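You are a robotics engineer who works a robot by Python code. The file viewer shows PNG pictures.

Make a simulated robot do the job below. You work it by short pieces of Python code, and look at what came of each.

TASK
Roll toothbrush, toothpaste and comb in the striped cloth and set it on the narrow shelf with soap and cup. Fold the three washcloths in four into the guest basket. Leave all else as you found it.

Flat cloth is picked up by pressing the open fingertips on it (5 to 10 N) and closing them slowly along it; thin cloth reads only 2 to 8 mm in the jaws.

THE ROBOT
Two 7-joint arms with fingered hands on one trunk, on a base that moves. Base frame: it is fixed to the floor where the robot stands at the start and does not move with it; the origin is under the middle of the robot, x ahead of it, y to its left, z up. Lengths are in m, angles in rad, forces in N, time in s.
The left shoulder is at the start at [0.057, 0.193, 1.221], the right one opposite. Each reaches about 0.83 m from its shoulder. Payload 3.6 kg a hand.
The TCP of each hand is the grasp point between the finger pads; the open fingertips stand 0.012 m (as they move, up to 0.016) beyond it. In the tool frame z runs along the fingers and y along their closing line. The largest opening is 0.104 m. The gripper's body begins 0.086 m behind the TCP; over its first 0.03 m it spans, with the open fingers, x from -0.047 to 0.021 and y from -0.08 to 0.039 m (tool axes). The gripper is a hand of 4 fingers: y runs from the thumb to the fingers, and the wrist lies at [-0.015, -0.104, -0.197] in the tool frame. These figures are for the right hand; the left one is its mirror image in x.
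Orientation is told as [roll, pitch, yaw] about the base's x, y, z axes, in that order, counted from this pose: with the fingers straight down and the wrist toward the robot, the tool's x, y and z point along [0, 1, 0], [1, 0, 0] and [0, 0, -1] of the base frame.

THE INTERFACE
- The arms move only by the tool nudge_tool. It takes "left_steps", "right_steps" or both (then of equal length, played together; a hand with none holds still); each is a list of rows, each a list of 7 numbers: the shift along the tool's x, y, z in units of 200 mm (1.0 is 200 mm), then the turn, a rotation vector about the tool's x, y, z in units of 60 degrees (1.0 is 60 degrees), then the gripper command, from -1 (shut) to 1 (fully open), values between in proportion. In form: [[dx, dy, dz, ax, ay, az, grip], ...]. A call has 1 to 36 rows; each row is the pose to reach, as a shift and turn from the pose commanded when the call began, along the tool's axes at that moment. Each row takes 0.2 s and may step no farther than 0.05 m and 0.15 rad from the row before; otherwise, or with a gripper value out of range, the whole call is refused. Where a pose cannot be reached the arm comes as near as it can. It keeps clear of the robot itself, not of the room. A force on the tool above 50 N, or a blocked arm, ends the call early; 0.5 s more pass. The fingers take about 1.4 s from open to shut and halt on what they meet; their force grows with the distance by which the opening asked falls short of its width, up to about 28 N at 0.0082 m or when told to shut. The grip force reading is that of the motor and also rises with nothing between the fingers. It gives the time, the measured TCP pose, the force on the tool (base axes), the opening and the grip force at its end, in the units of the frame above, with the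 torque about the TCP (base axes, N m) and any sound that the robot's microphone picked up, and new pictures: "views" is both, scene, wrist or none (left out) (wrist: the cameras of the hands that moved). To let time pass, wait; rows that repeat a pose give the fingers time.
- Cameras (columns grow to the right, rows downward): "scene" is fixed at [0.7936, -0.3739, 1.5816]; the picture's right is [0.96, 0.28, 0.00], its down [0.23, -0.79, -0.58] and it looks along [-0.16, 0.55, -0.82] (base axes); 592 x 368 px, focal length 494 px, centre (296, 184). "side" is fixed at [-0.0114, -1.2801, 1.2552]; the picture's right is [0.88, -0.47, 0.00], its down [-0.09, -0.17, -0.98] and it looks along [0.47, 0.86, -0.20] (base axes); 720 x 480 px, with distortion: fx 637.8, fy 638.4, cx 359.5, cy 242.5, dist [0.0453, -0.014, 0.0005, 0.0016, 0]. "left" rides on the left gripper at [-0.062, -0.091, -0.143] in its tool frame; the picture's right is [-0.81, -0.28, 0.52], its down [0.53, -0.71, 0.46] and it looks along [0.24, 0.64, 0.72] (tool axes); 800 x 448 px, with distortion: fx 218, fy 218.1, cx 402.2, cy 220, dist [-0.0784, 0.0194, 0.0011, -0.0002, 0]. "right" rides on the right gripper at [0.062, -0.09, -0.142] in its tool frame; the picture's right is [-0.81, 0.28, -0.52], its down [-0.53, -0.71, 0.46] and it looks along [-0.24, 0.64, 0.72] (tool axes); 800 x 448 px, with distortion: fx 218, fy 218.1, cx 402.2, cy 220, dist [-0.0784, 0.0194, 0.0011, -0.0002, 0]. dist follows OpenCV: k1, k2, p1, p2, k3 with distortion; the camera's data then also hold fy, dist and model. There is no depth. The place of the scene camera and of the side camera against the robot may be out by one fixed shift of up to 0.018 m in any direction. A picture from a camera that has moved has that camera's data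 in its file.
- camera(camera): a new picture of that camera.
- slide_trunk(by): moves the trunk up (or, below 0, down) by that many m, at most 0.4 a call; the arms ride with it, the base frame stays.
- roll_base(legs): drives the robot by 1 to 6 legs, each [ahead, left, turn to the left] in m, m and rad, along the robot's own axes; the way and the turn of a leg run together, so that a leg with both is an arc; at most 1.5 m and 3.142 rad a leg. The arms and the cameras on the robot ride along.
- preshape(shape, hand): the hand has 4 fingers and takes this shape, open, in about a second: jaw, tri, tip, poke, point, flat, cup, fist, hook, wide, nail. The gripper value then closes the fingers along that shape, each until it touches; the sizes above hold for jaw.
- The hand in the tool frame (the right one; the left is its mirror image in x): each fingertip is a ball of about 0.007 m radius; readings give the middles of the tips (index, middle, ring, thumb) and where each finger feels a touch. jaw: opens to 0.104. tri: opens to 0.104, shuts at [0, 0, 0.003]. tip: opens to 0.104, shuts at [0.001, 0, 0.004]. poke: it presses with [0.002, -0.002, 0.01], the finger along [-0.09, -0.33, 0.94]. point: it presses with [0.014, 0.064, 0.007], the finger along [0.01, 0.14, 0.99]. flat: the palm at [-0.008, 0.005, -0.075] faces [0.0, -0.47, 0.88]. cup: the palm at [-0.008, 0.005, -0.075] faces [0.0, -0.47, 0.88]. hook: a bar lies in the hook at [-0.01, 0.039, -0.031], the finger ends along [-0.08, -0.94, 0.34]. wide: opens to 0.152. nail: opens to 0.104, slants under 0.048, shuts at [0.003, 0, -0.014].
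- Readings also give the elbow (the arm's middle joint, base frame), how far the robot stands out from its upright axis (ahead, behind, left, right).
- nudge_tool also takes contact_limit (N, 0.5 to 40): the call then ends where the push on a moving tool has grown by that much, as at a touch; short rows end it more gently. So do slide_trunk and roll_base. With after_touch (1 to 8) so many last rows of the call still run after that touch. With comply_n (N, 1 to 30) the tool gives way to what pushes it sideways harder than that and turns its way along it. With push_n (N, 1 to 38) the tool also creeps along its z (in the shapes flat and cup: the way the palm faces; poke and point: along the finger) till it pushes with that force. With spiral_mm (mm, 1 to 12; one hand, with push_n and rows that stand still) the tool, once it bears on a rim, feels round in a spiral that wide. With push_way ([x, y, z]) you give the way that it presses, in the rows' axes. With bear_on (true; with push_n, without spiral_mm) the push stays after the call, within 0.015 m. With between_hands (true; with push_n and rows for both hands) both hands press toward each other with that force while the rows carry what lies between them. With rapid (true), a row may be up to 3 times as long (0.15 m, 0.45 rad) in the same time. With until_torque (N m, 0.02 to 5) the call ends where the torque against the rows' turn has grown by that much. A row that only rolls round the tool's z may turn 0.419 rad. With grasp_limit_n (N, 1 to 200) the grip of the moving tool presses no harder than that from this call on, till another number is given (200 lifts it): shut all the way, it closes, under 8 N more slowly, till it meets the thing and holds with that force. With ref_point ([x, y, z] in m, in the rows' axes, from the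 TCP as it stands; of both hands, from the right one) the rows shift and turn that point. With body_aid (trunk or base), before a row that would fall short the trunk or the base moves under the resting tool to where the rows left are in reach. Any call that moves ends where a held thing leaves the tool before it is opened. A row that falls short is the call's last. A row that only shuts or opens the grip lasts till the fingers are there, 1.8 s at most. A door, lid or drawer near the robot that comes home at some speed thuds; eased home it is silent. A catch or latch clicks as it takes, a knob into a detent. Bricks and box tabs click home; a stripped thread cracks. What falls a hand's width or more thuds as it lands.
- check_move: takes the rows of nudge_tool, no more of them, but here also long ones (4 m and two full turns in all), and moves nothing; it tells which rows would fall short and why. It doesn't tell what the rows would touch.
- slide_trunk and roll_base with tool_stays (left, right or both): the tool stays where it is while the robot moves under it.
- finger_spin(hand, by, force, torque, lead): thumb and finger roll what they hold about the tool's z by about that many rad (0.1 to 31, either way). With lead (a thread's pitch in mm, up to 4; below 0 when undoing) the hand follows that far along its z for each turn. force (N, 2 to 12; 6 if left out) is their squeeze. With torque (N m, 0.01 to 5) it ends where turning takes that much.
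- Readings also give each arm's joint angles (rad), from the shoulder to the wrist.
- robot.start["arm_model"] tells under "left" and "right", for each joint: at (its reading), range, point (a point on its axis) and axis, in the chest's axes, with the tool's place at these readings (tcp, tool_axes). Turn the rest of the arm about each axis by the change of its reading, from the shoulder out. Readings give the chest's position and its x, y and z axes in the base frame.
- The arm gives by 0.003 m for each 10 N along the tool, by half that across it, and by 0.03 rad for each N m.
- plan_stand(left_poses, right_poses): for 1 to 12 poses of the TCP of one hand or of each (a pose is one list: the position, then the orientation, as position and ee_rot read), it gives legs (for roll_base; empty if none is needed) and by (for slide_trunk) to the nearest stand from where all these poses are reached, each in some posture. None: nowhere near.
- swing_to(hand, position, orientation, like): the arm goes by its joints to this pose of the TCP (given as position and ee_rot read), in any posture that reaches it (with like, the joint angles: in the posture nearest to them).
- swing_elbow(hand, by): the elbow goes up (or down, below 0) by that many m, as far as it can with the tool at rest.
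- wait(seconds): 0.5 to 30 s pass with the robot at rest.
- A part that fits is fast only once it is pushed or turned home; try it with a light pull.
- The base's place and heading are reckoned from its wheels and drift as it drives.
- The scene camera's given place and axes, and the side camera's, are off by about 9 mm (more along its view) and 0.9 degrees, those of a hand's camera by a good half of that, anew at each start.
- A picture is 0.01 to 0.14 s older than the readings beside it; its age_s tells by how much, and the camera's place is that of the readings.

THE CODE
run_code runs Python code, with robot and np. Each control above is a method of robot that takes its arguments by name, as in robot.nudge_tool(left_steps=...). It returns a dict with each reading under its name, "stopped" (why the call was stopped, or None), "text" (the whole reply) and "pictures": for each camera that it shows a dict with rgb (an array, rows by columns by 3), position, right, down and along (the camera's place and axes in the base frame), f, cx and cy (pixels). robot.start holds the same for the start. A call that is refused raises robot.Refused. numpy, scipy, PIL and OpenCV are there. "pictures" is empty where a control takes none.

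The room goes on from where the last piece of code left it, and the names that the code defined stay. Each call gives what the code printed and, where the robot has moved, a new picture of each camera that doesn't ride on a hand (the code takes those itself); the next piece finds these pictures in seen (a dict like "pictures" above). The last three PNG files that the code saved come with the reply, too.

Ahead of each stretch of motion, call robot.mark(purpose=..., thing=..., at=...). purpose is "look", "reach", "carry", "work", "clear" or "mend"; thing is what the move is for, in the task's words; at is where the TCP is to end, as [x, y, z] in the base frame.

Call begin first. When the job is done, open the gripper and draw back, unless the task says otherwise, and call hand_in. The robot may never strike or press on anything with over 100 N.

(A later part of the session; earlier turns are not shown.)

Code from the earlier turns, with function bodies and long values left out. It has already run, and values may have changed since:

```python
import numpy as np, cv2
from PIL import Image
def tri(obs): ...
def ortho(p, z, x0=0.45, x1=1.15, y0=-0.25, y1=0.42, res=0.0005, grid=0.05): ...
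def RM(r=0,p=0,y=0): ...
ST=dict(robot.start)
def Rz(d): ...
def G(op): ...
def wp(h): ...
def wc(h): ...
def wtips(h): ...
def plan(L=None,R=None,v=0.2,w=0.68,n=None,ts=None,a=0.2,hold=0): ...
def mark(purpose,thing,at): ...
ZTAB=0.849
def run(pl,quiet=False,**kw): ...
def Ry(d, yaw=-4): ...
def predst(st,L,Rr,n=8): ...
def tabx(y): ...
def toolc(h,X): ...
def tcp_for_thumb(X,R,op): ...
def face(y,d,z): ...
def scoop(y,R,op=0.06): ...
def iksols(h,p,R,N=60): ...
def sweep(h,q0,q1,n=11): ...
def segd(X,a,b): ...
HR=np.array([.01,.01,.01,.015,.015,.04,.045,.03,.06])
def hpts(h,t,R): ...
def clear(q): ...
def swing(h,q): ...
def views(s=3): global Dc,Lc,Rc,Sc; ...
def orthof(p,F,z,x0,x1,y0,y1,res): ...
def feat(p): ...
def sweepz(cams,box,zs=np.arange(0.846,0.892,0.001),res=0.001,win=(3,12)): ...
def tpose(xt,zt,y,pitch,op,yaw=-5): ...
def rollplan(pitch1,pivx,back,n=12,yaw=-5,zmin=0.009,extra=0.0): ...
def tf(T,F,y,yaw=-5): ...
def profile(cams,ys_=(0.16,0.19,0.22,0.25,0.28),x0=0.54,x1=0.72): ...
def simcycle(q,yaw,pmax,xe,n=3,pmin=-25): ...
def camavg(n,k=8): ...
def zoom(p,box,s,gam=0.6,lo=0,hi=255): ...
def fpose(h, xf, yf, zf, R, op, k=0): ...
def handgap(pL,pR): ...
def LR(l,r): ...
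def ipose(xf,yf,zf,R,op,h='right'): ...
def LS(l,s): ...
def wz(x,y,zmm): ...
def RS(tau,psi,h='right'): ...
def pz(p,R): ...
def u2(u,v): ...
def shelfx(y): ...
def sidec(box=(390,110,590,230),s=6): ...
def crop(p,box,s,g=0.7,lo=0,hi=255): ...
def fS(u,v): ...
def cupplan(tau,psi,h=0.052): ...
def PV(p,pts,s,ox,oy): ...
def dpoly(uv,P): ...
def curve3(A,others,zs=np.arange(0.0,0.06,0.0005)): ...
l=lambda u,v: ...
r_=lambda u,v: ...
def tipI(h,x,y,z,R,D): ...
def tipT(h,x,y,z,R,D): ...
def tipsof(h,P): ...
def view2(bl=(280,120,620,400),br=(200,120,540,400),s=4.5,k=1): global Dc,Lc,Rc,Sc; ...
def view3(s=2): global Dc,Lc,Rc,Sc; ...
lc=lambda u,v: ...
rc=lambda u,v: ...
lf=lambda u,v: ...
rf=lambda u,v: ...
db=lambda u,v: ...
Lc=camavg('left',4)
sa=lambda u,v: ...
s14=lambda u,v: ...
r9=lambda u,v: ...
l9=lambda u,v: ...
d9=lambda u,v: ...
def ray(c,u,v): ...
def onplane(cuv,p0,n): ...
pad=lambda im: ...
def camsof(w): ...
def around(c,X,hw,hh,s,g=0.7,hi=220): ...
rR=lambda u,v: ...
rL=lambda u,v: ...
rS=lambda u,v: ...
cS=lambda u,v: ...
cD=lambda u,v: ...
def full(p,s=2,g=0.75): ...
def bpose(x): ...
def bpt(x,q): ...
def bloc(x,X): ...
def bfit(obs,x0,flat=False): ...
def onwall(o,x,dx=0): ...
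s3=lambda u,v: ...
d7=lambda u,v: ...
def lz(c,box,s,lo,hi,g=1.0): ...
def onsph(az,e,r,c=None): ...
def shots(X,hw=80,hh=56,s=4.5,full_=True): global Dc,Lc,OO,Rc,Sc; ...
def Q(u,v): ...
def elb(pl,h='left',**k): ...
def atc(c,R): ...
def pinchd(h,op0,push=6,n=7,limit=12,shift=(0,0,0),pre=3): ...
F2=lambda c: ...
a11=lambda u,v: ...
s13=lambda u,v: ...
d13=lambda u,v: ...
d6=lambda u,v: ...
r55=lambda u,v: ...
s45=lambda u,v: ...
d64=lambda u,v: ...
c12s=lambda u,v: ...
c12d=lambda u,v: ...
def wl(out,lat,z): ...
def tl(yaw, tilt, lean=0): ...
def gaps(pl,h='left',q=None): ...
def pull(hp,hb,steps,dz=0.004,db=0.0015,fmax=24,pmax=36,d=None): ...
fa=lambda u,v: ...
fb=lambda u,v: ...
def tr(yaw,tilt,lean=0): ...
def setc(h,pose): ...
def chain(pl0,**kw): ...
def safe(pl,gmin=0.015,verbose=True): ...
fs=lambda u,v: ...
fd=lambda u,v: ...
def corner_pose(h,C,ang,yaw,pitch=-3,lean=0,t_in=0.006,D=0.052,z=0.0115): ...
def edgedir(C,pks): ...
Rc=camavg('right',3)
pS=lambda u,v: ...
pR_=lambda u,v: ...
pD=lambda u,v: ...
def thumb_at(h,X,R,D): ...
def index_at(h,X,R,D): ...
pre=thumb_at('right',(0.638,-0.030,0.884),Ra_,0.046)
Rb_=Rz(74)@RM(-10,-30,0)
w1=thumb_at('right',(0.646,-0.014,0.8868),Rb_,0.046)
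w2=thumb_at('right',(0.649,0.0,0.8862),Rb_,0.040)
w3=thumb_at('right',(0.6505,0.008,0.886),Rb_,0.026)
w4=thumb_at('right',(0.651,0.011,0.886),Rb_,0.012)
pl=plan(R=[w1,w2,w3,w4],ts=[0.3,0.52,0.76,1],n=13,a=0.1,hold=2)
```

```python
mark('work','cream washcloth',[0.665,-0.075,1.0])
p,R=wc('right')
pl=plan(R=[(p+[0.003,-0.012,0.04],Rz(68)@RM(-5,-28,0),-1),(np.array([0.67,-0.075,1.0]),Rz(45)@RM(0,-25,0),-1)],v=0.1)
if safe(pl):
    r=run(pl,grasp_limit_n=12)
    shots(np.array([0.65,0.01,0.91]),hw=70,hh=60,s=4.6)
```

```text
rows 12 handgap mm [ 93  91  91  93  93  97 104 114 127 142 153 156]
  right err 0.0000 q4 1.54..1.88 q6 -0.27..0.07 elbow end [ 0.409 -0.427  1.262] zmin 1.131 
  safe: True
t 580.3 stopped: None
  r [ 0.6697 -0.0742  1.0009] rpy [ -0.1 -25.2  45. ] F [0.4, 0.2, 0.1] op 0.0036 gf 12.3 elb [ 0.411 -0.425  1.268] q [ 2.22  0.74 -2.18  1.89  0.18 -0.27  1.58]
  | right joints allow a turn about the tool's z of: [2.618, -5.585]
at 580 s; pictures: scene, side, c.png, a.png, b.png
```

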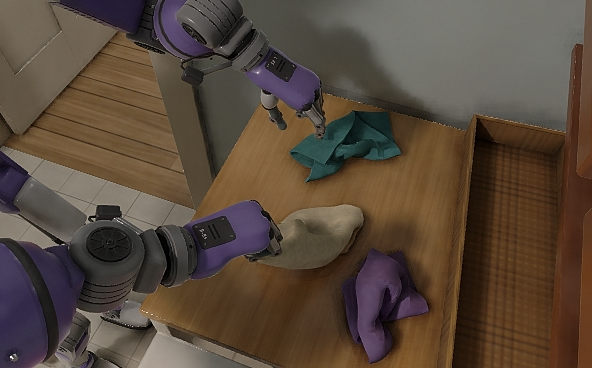

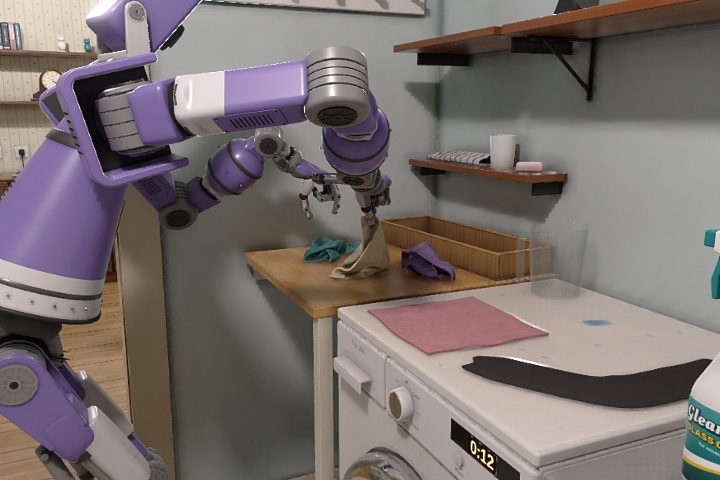

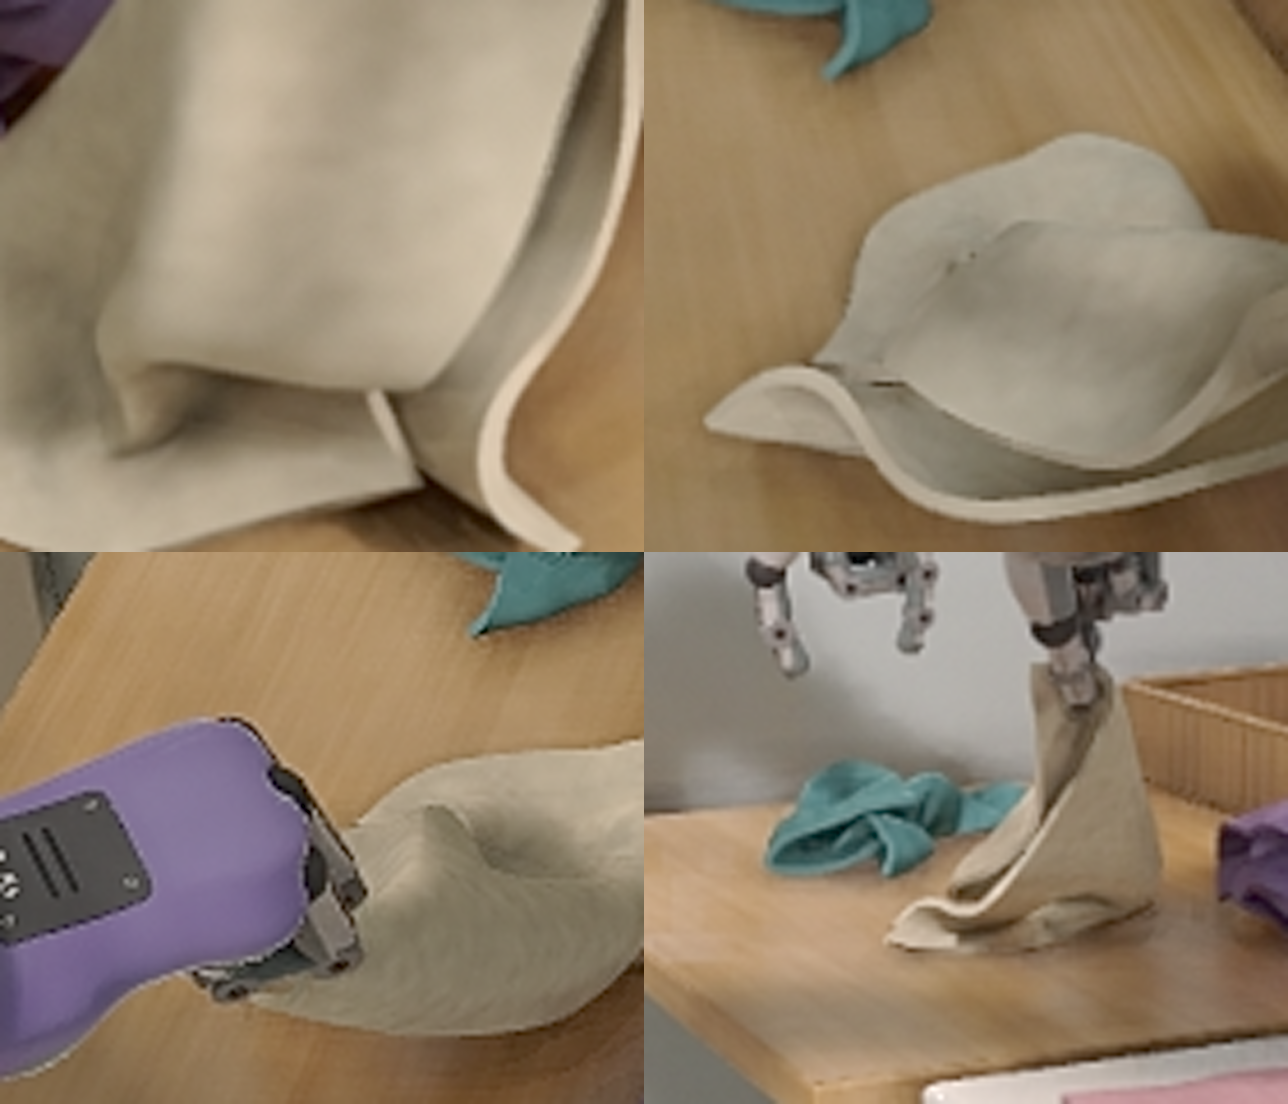

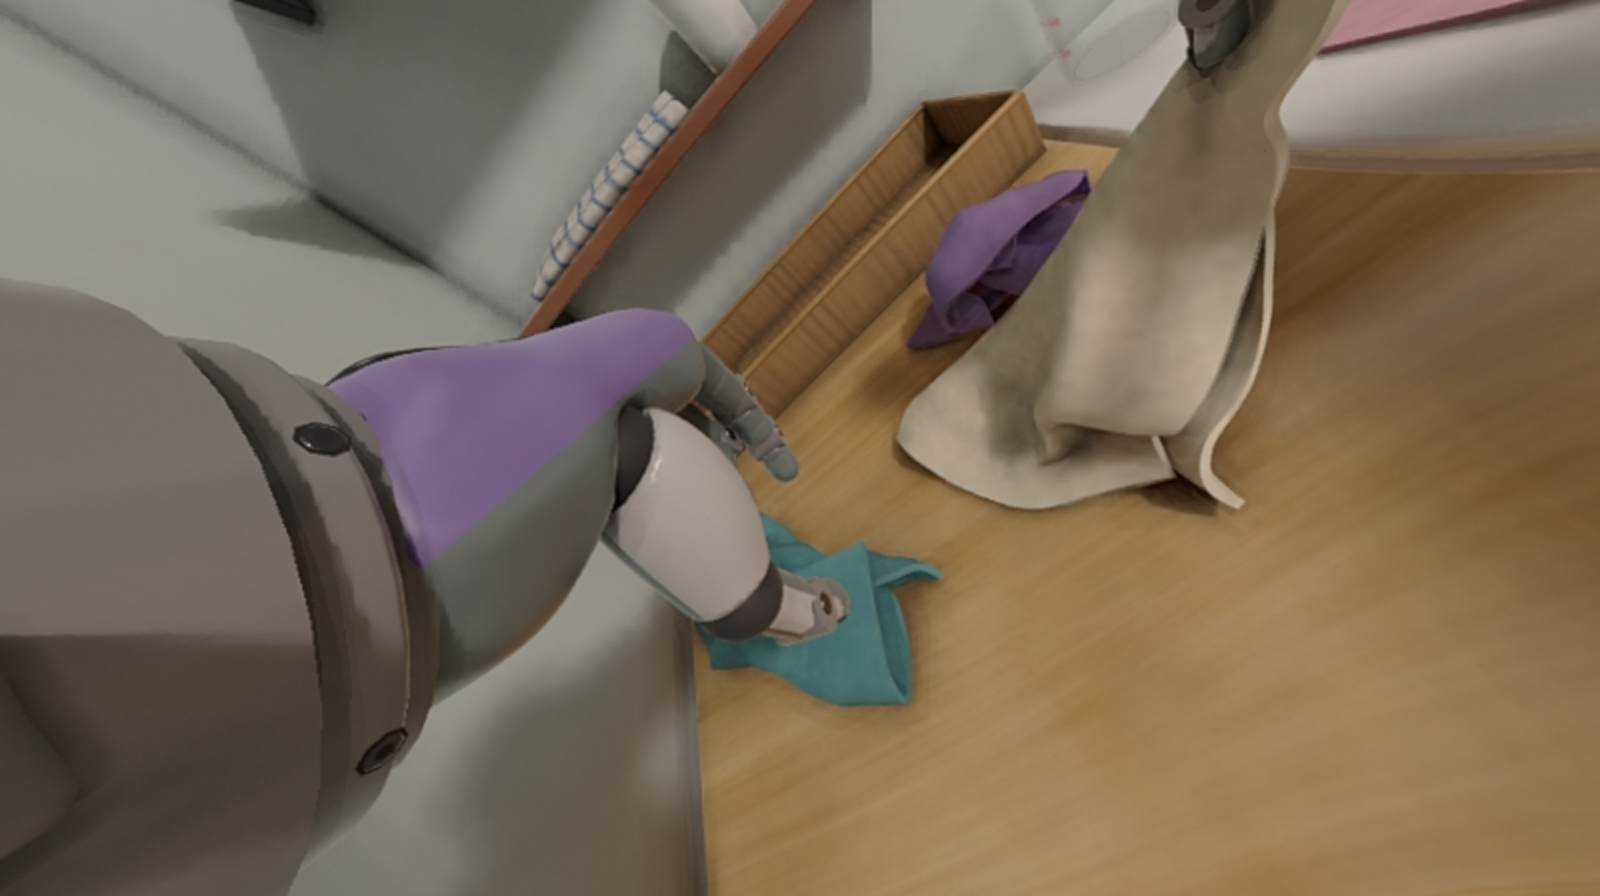

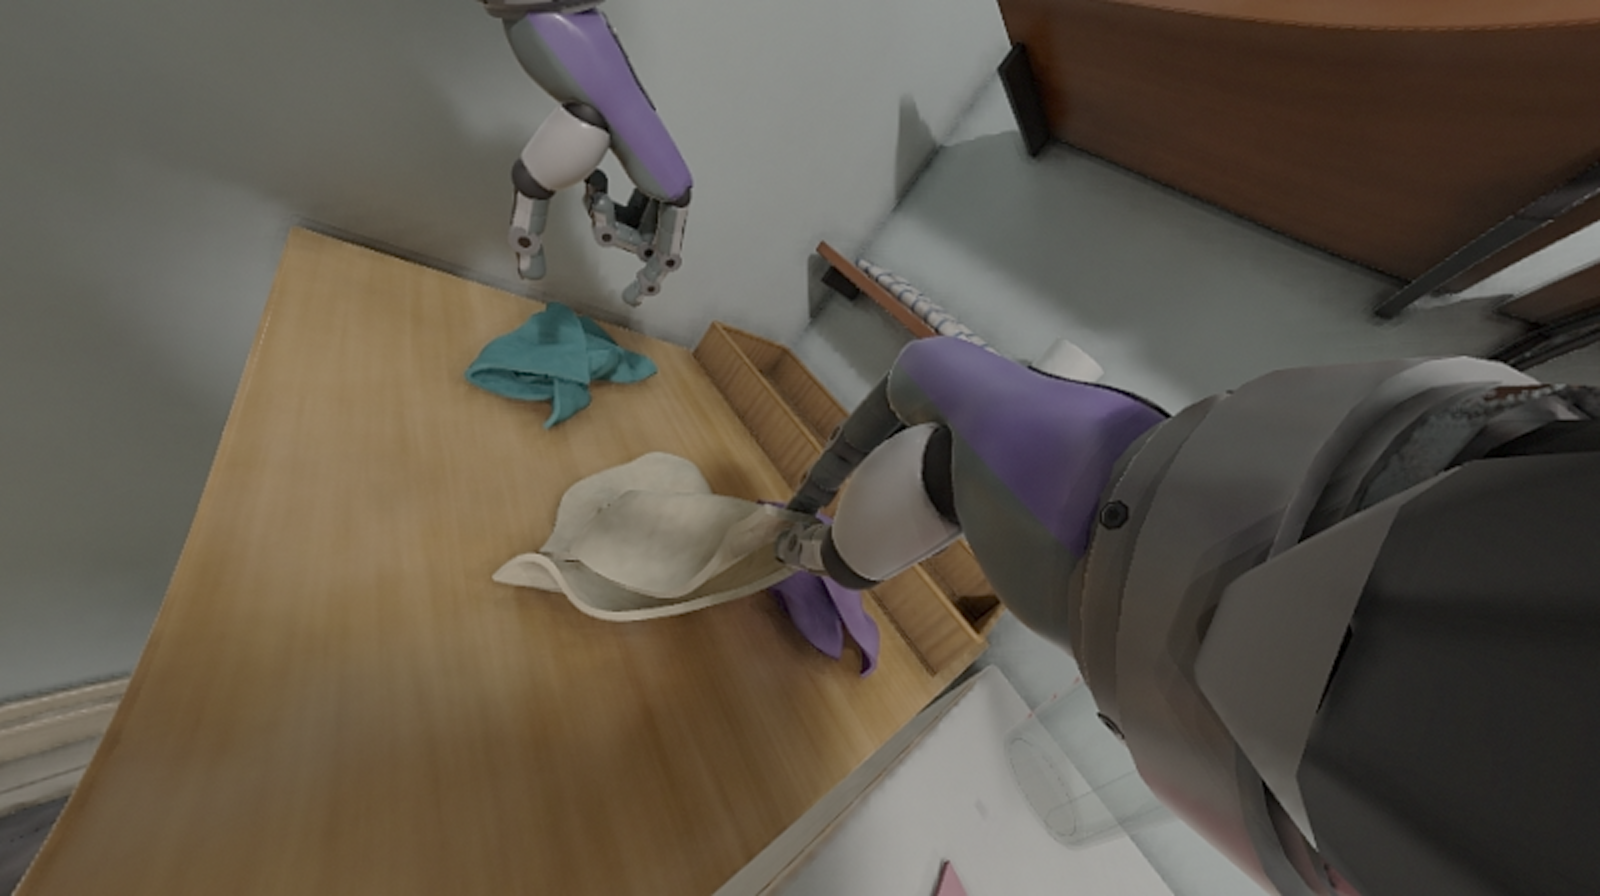

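```python
import time, inspect
shots(np.array([0.63,0.02,0.88]),0.12,0.09) if False else None
```

```text
at 580 s; pictures: none, as the robot has not moved
```

```python
shots(np.array([0.65,0.02,0.88]),90,60,4)
print(wp('left')[0],wp('right')[0],ST['right_opening'] if 'right_opening' in ST else list(ST))
```

```text
[0.65039072 0.14937015 0.9848    ] [ 0.66967024 -0.07423128  1.0009    ] 0.0036
at 580 s; pictures: c.png, a.png, b.png
```

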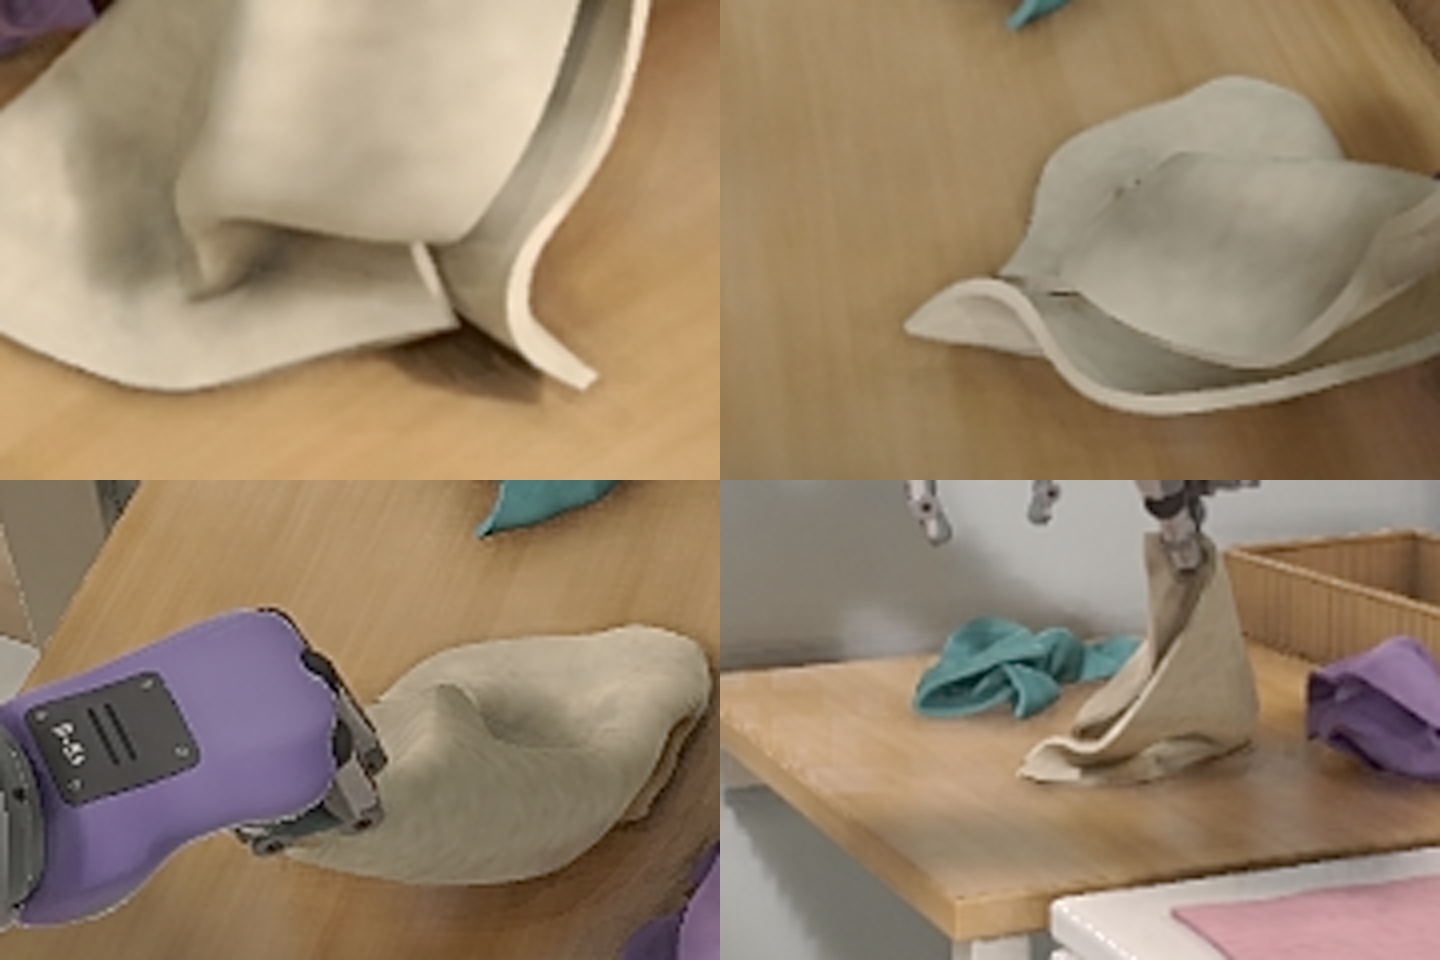

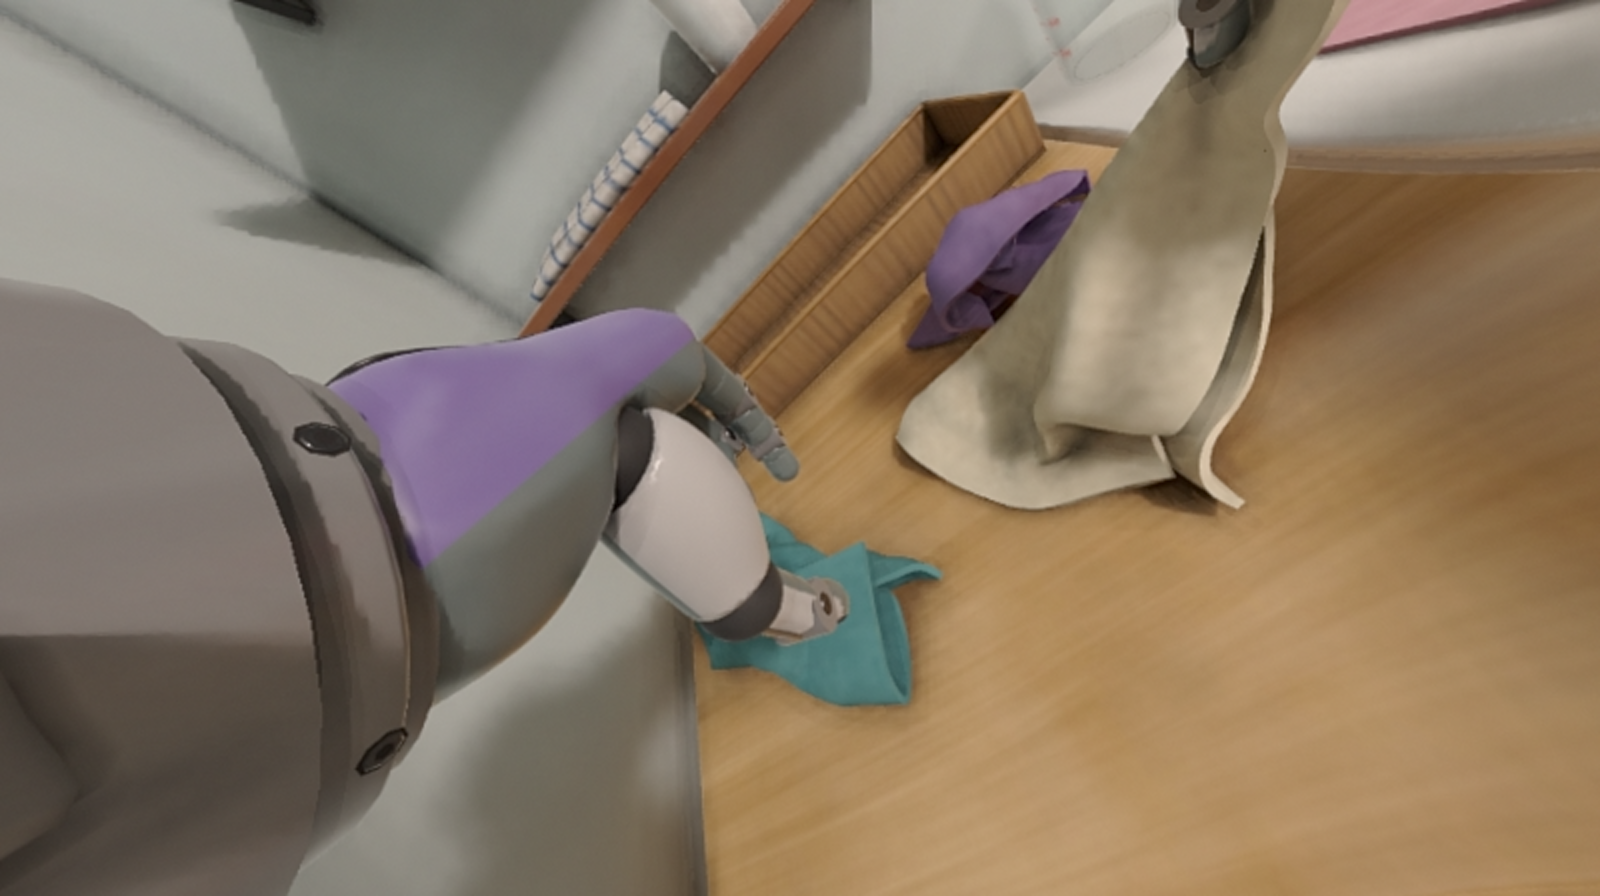

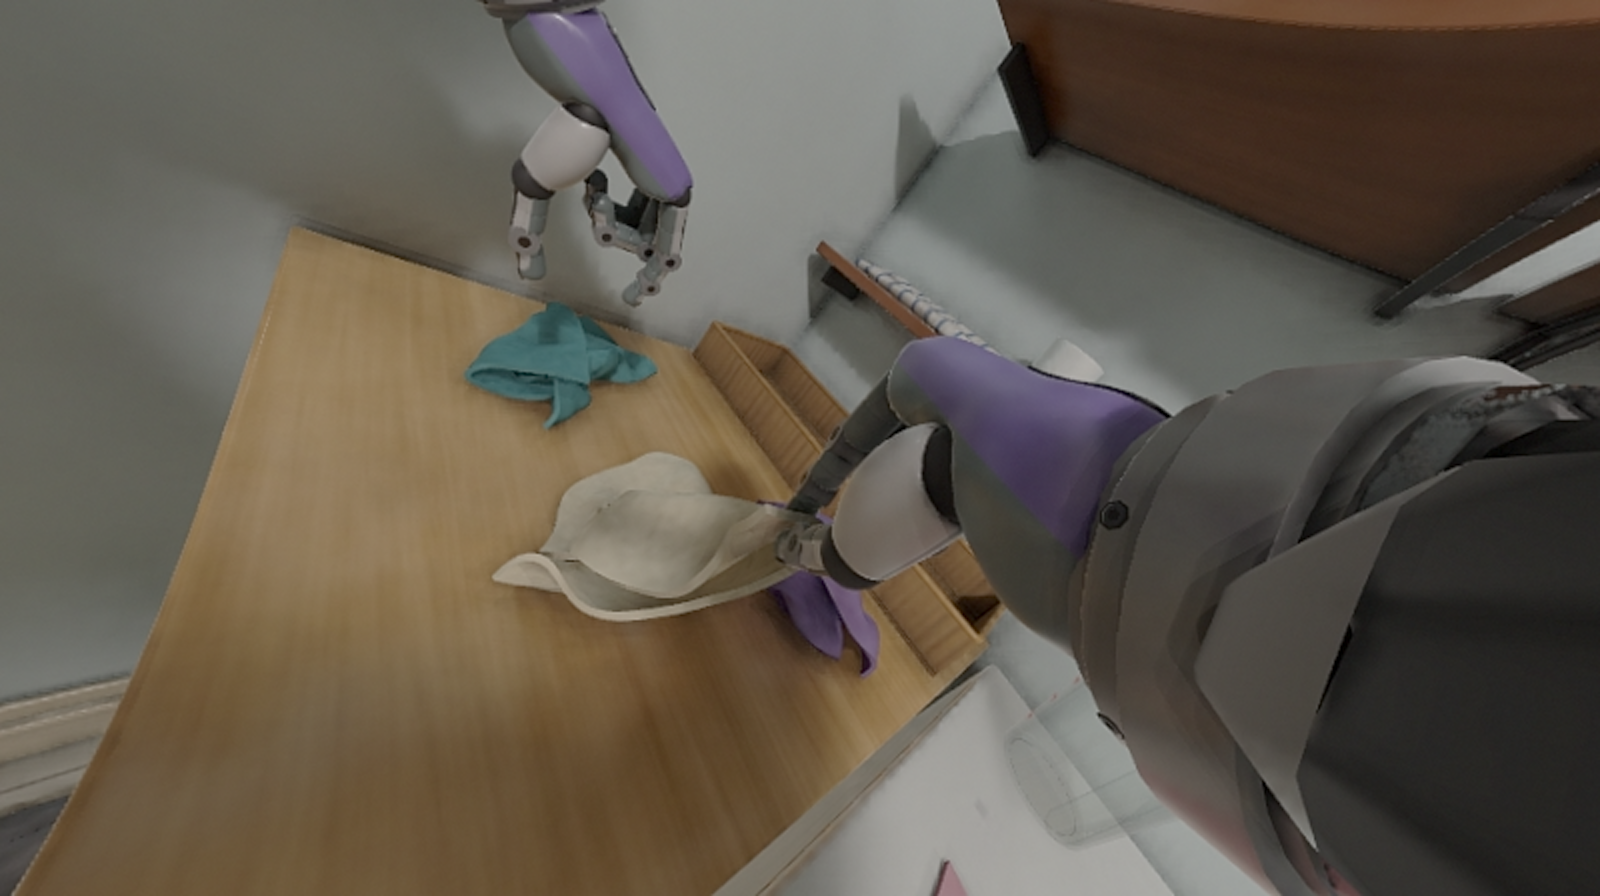

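```python
Xb,res=tri([Q(592,382),Q(905,327),Q(1018,773)]); print(Xb.round(4),res)
Xb2,res=tri([Q(592,382),Q(905,327)]); print(Xb2.round(4),res)
Xa,res=tri([Q(520,300),Q(985,285),Q(1050,743)]); print('arch',Xa.round(4),res)
print(tri([Q(455,322),Q(1000,275)]))
print(tri([Q(1045,353),Q(1080,775)]))
# hem polyline: match L and R by epipolar closeness
hl=[(592,382),(555,360),(530,335),(518,295),(527,255),(555,210),(590,160),(612,100),(630,40)]
hr=[(905,327),(930,300),(960,285),(990,286),(1015,300),(1035,330),(1055,360),(1080,388),(1120,403),(1180,405),(1260,393),(1350,372),(1430,350)]
def dens(P,k=8):
    P=np.array(P,float); return np.vstack([P[i]+(P[i+1]-P[i])*t for i in range(len(P)-1) for t in np.arange(k)/k])
DR=dens(hr)
for u,v in hl:
    c=[tri([Q(u,v),Q(*p)]) for p in DR]; i=np.argmin([x[1][0] for x in c]); print((u,v),DR[i].round(),c[i][0].round(4),c[i][1])
Image.fromarray(np.hstack([ortho(Lc,ZTAB+0.004,0.52,0.85,-0.12,0.16,0.0004),ortho(Rc,ZTAB+0.004,0.52,0.85,-0.12,0.16,0.0004)])).save('a.png')
print(HR)
```

```text
[0.6037 0.0118 0.8597] [0.9, 1.5, 1.0]
[0.6034 0.0116 0.8619] [0.8, 0.8]
arch [0.6209 0.0103 0.8754] [1.5, 2.0, 2.2]
(array([0.62773656, 0.01949979, 0.86893975]), [0.9, 0.9])
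(array([ 6.38334567e-01, -6.75767705e-04,  8.56449731e-01]), [1.4, 1.4])
(592, 382) [905. 327.] [0.6034 0.0116 0.8619] [0.8, 0.8]
(555, 360) [927. 303.] [0.6084 0.0141 0.8681] [0.1, 0.1]
(530, 335) [952. 289.] [0.6134 0.0142 0.8733] [0.1, 0.1]
(518, 295) [986. 286.] [0.6194 0.0101 0.8786] [0.2, 0.2]
(527, 255) [1012.  298.] [0.6234 0.003  0.8819] [0.1, 0.1]
(555, 210) [1038.  334.] [ 0.6272 -0.0086  0.8812] [0.1, 0.1]
(590, 160) [1068.  374.] [ 0.631 -0.022  0.881] [0.0, 0.0]
(612, 100) [1105.  397.] [ 0.6356 -0.0334  0.8861] [0.2, 0.2]
(630, 40) [1142.  404.] [ 0.6389 -0.0419  0.8952] [0.1, 0.1]
[0.01  0.01  0.01  0.015 0.015 0.04  0.045 0.03  0.06 ]
at 580 s; pictures: a.png
```

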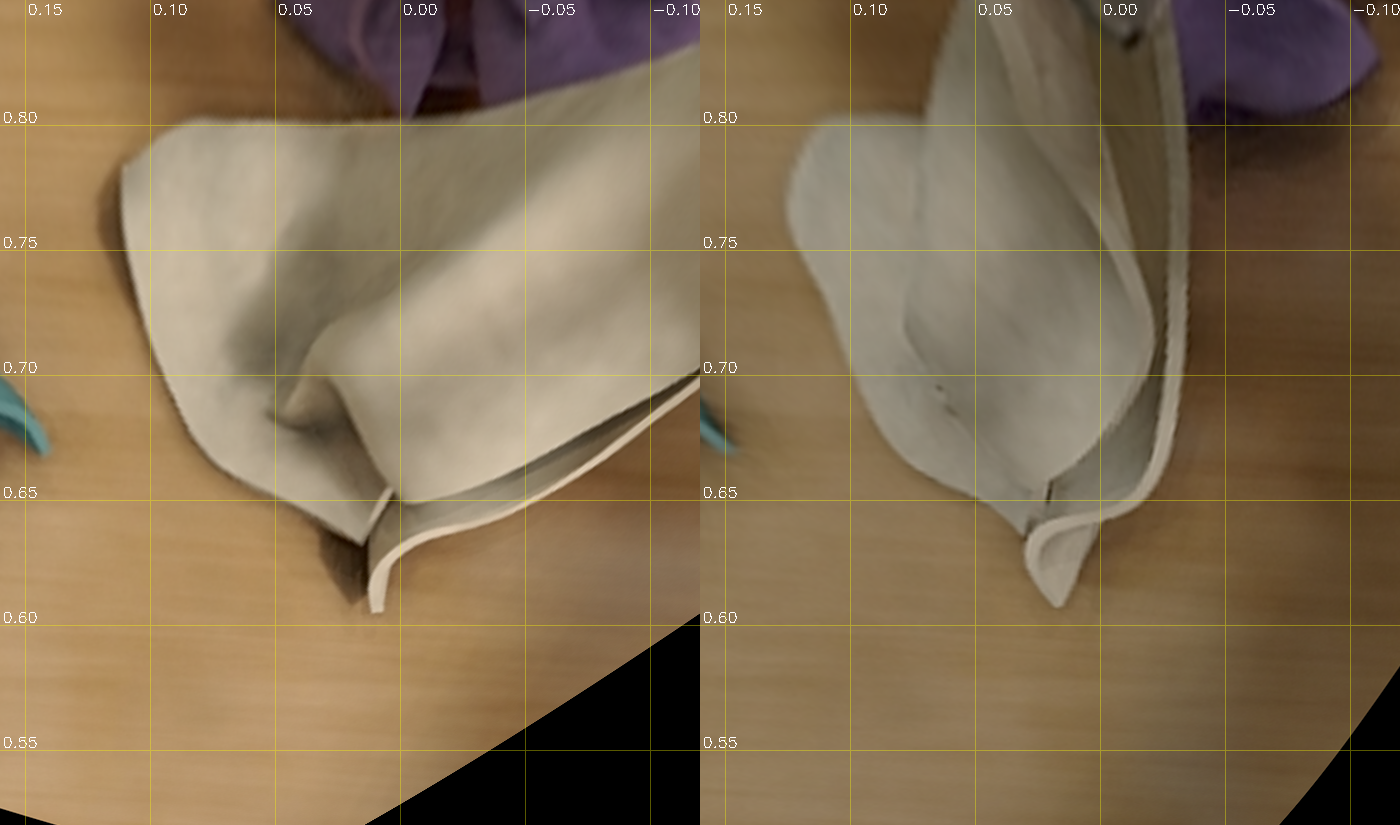

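```python
shots(np.array([0.648,0.028,0.872]),45,32,8,full_=False)
```

```text
at 580 s; pictures: c.png
```

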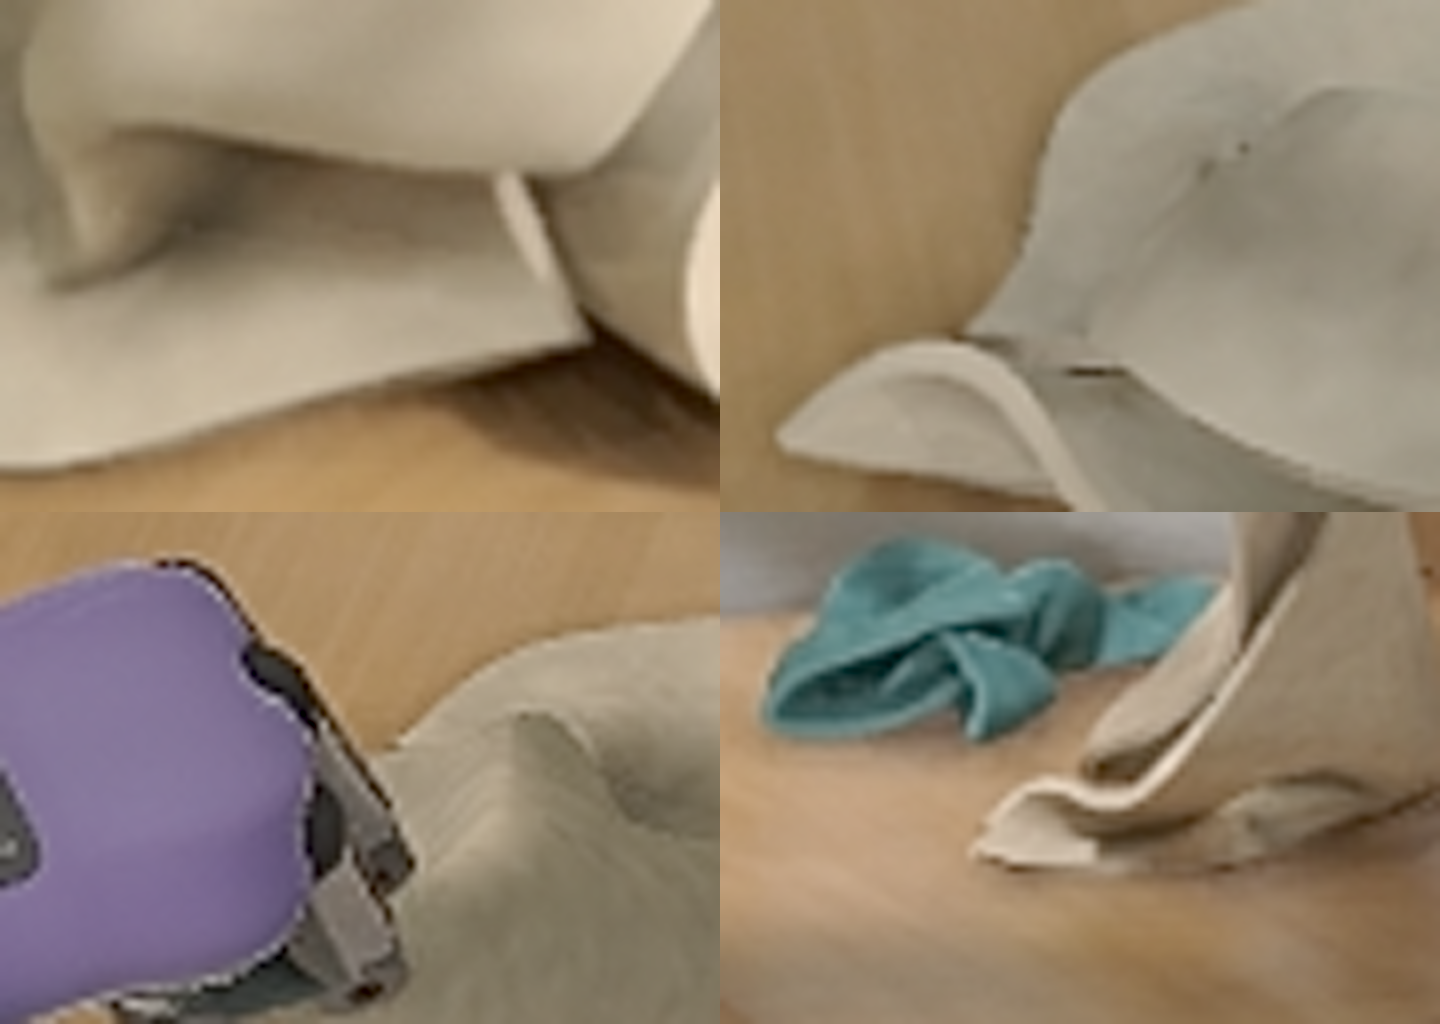

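```python
print('corner',tri([Q(590,338),Q(968,335)]),tri([Q(590,338),Q(985,345)]))
print('bulge tip',tri([Q(590,165),Q(1125,375)]),tri([Q(540,175),Q(1090,335),Q(1088,765)]))
print('dent',tri([Q(60,280),Q(1210,165),Q(530,720)]),tri([Q(150,135),Q(1150,230)]))
hr=dens([(968,335),(1000,285),(1030,235),(1042,170),(1060,110),(1100,70),(1160,35)])
for u,v in [(560,343),(480,360),(400,382),(300,412),(200,440),(100,462),(10,470)]:
    c=[tri([Q(u,v),Q(*p)]) for p in hr]; i=np.argmin([x[1][0] for x in c]); print((u,v),hr[i].round(),c[i][0].round(4),c[i][1])
print(Lc['position'],Rc['position'])
```

```text
corner (array([0.62722945, 0.0194189 , 0.86884787]), [1.3, 1.3]) (array([0.62905608, 0.01860713, 0.86673694]), [2.2, 2.2])
bulge tip (array([0.64154254, 0.00443476, 0.87534224]), [2.8, 2.8]) (array([0.63962411, 0.01026999, 0.87956469]), [0.5, 0.4, 0.4])
dent (array([0.67650485, 0.05256335, 0.86682782]), [1.1, 2.8, 2.1]) (array([0.66754108, 0.03374699, 0.87640765]), [9.4, 9.4])
(560, 343) [968. 335.] [0.6292 0.0213 0.8663] [0.6, 0.6]
(480, 360) [980. 316.] [0.6345 0.0273 0.862 ] [0.0, 0.0]
(400, 382) [996. 291.] [0.6401 0.0344 0.858 ] [0.1, 0.1]
(300, 412) [1015.  260.] [0.6476 0.0442 0.8523] [0.1, 0.1]
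(200, 440) [1033.  219.] [0.6548 0.0551 0.8486] [0.1, 0.1]
(100, 462) [1049.  148.] [0.6592 0.0669 0.853 ] [0.0, 0.0]
(10, 470) [1075.   95.] [0.6655 0.0765 0.8556] [0.2, 0.2]
[0.53547268 0.08591357 1.09889777] [ 0.51869008 -0.13380186  1.09634904]
at 580 s; pictures: none, as the robot has not moved
```

```python
RL=RM(0,-33,5)
pL=thumb_at('left',np.array([0.575,0.030,0.885]),RL,0.045)
pR=(np.array([0.705,-0.088,1.012]),RM(0,-25,35),-1)
pl=plan(L=[(np.array([0.61,0.10,0.95]),RM(3,-22,-2),G(0.04)),pL],R=[(np.array([0.688,-0.081,1.006]),RM(0,-25,40),-1),pR],v=0.12)
if safe(pl):
    mark('reach','cream washcloth, second corner',pL[0])
    r=run(pl)
    shots(np.array([0.648,0.02,0.872]),72,48,5)
```

```text
rows 9 handgap mm [153 142 132 124 118 117 120 125 127]
  left err 0.0000 q4 2.08..2.26 q6 -1.57..-1.15 elbow end [0.198 0.221 0.92 ] zmin 0.920 wall gap elbow 0.027 wrist 0.169
  right err 0.0001 q4 1.83..1.88 q6 -0.40..-0.27 elbow end [ 0.416 -0.414  1.274] zmin 1.265 
  safe: True
t 582.6 stopped: None
  l [0.5939 0.0311 0.8978] rpy [  0.  -32.8   4.7] F [0.9, -0.4, 0.0] op 0.0304 gf 0.1 elb [0.198 0.223 0.92 ] q [ 0.45  0.29 -0.68  2.13 -0.64 -1.14  0.89]
  r [ 0.7054 -0.0871  1.0116] rpy [  0.2 -25.   34.9] F [0.1, 0.1, -0.2] op 0.0032 gf 11.8 elb [ 0.419 -0.413  1.27 ] q [ 2.23  0.69 -2.17  1.83  0.26 -0.4   1.61]
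  | left joints allow a turn about the tool's z of: [5.585, -0.873]
  | right joints allow a turn about the tool's z of: [2.618, -5.76]
at 583 s; pictures: scene, side, c.png, a.png, b.png
```

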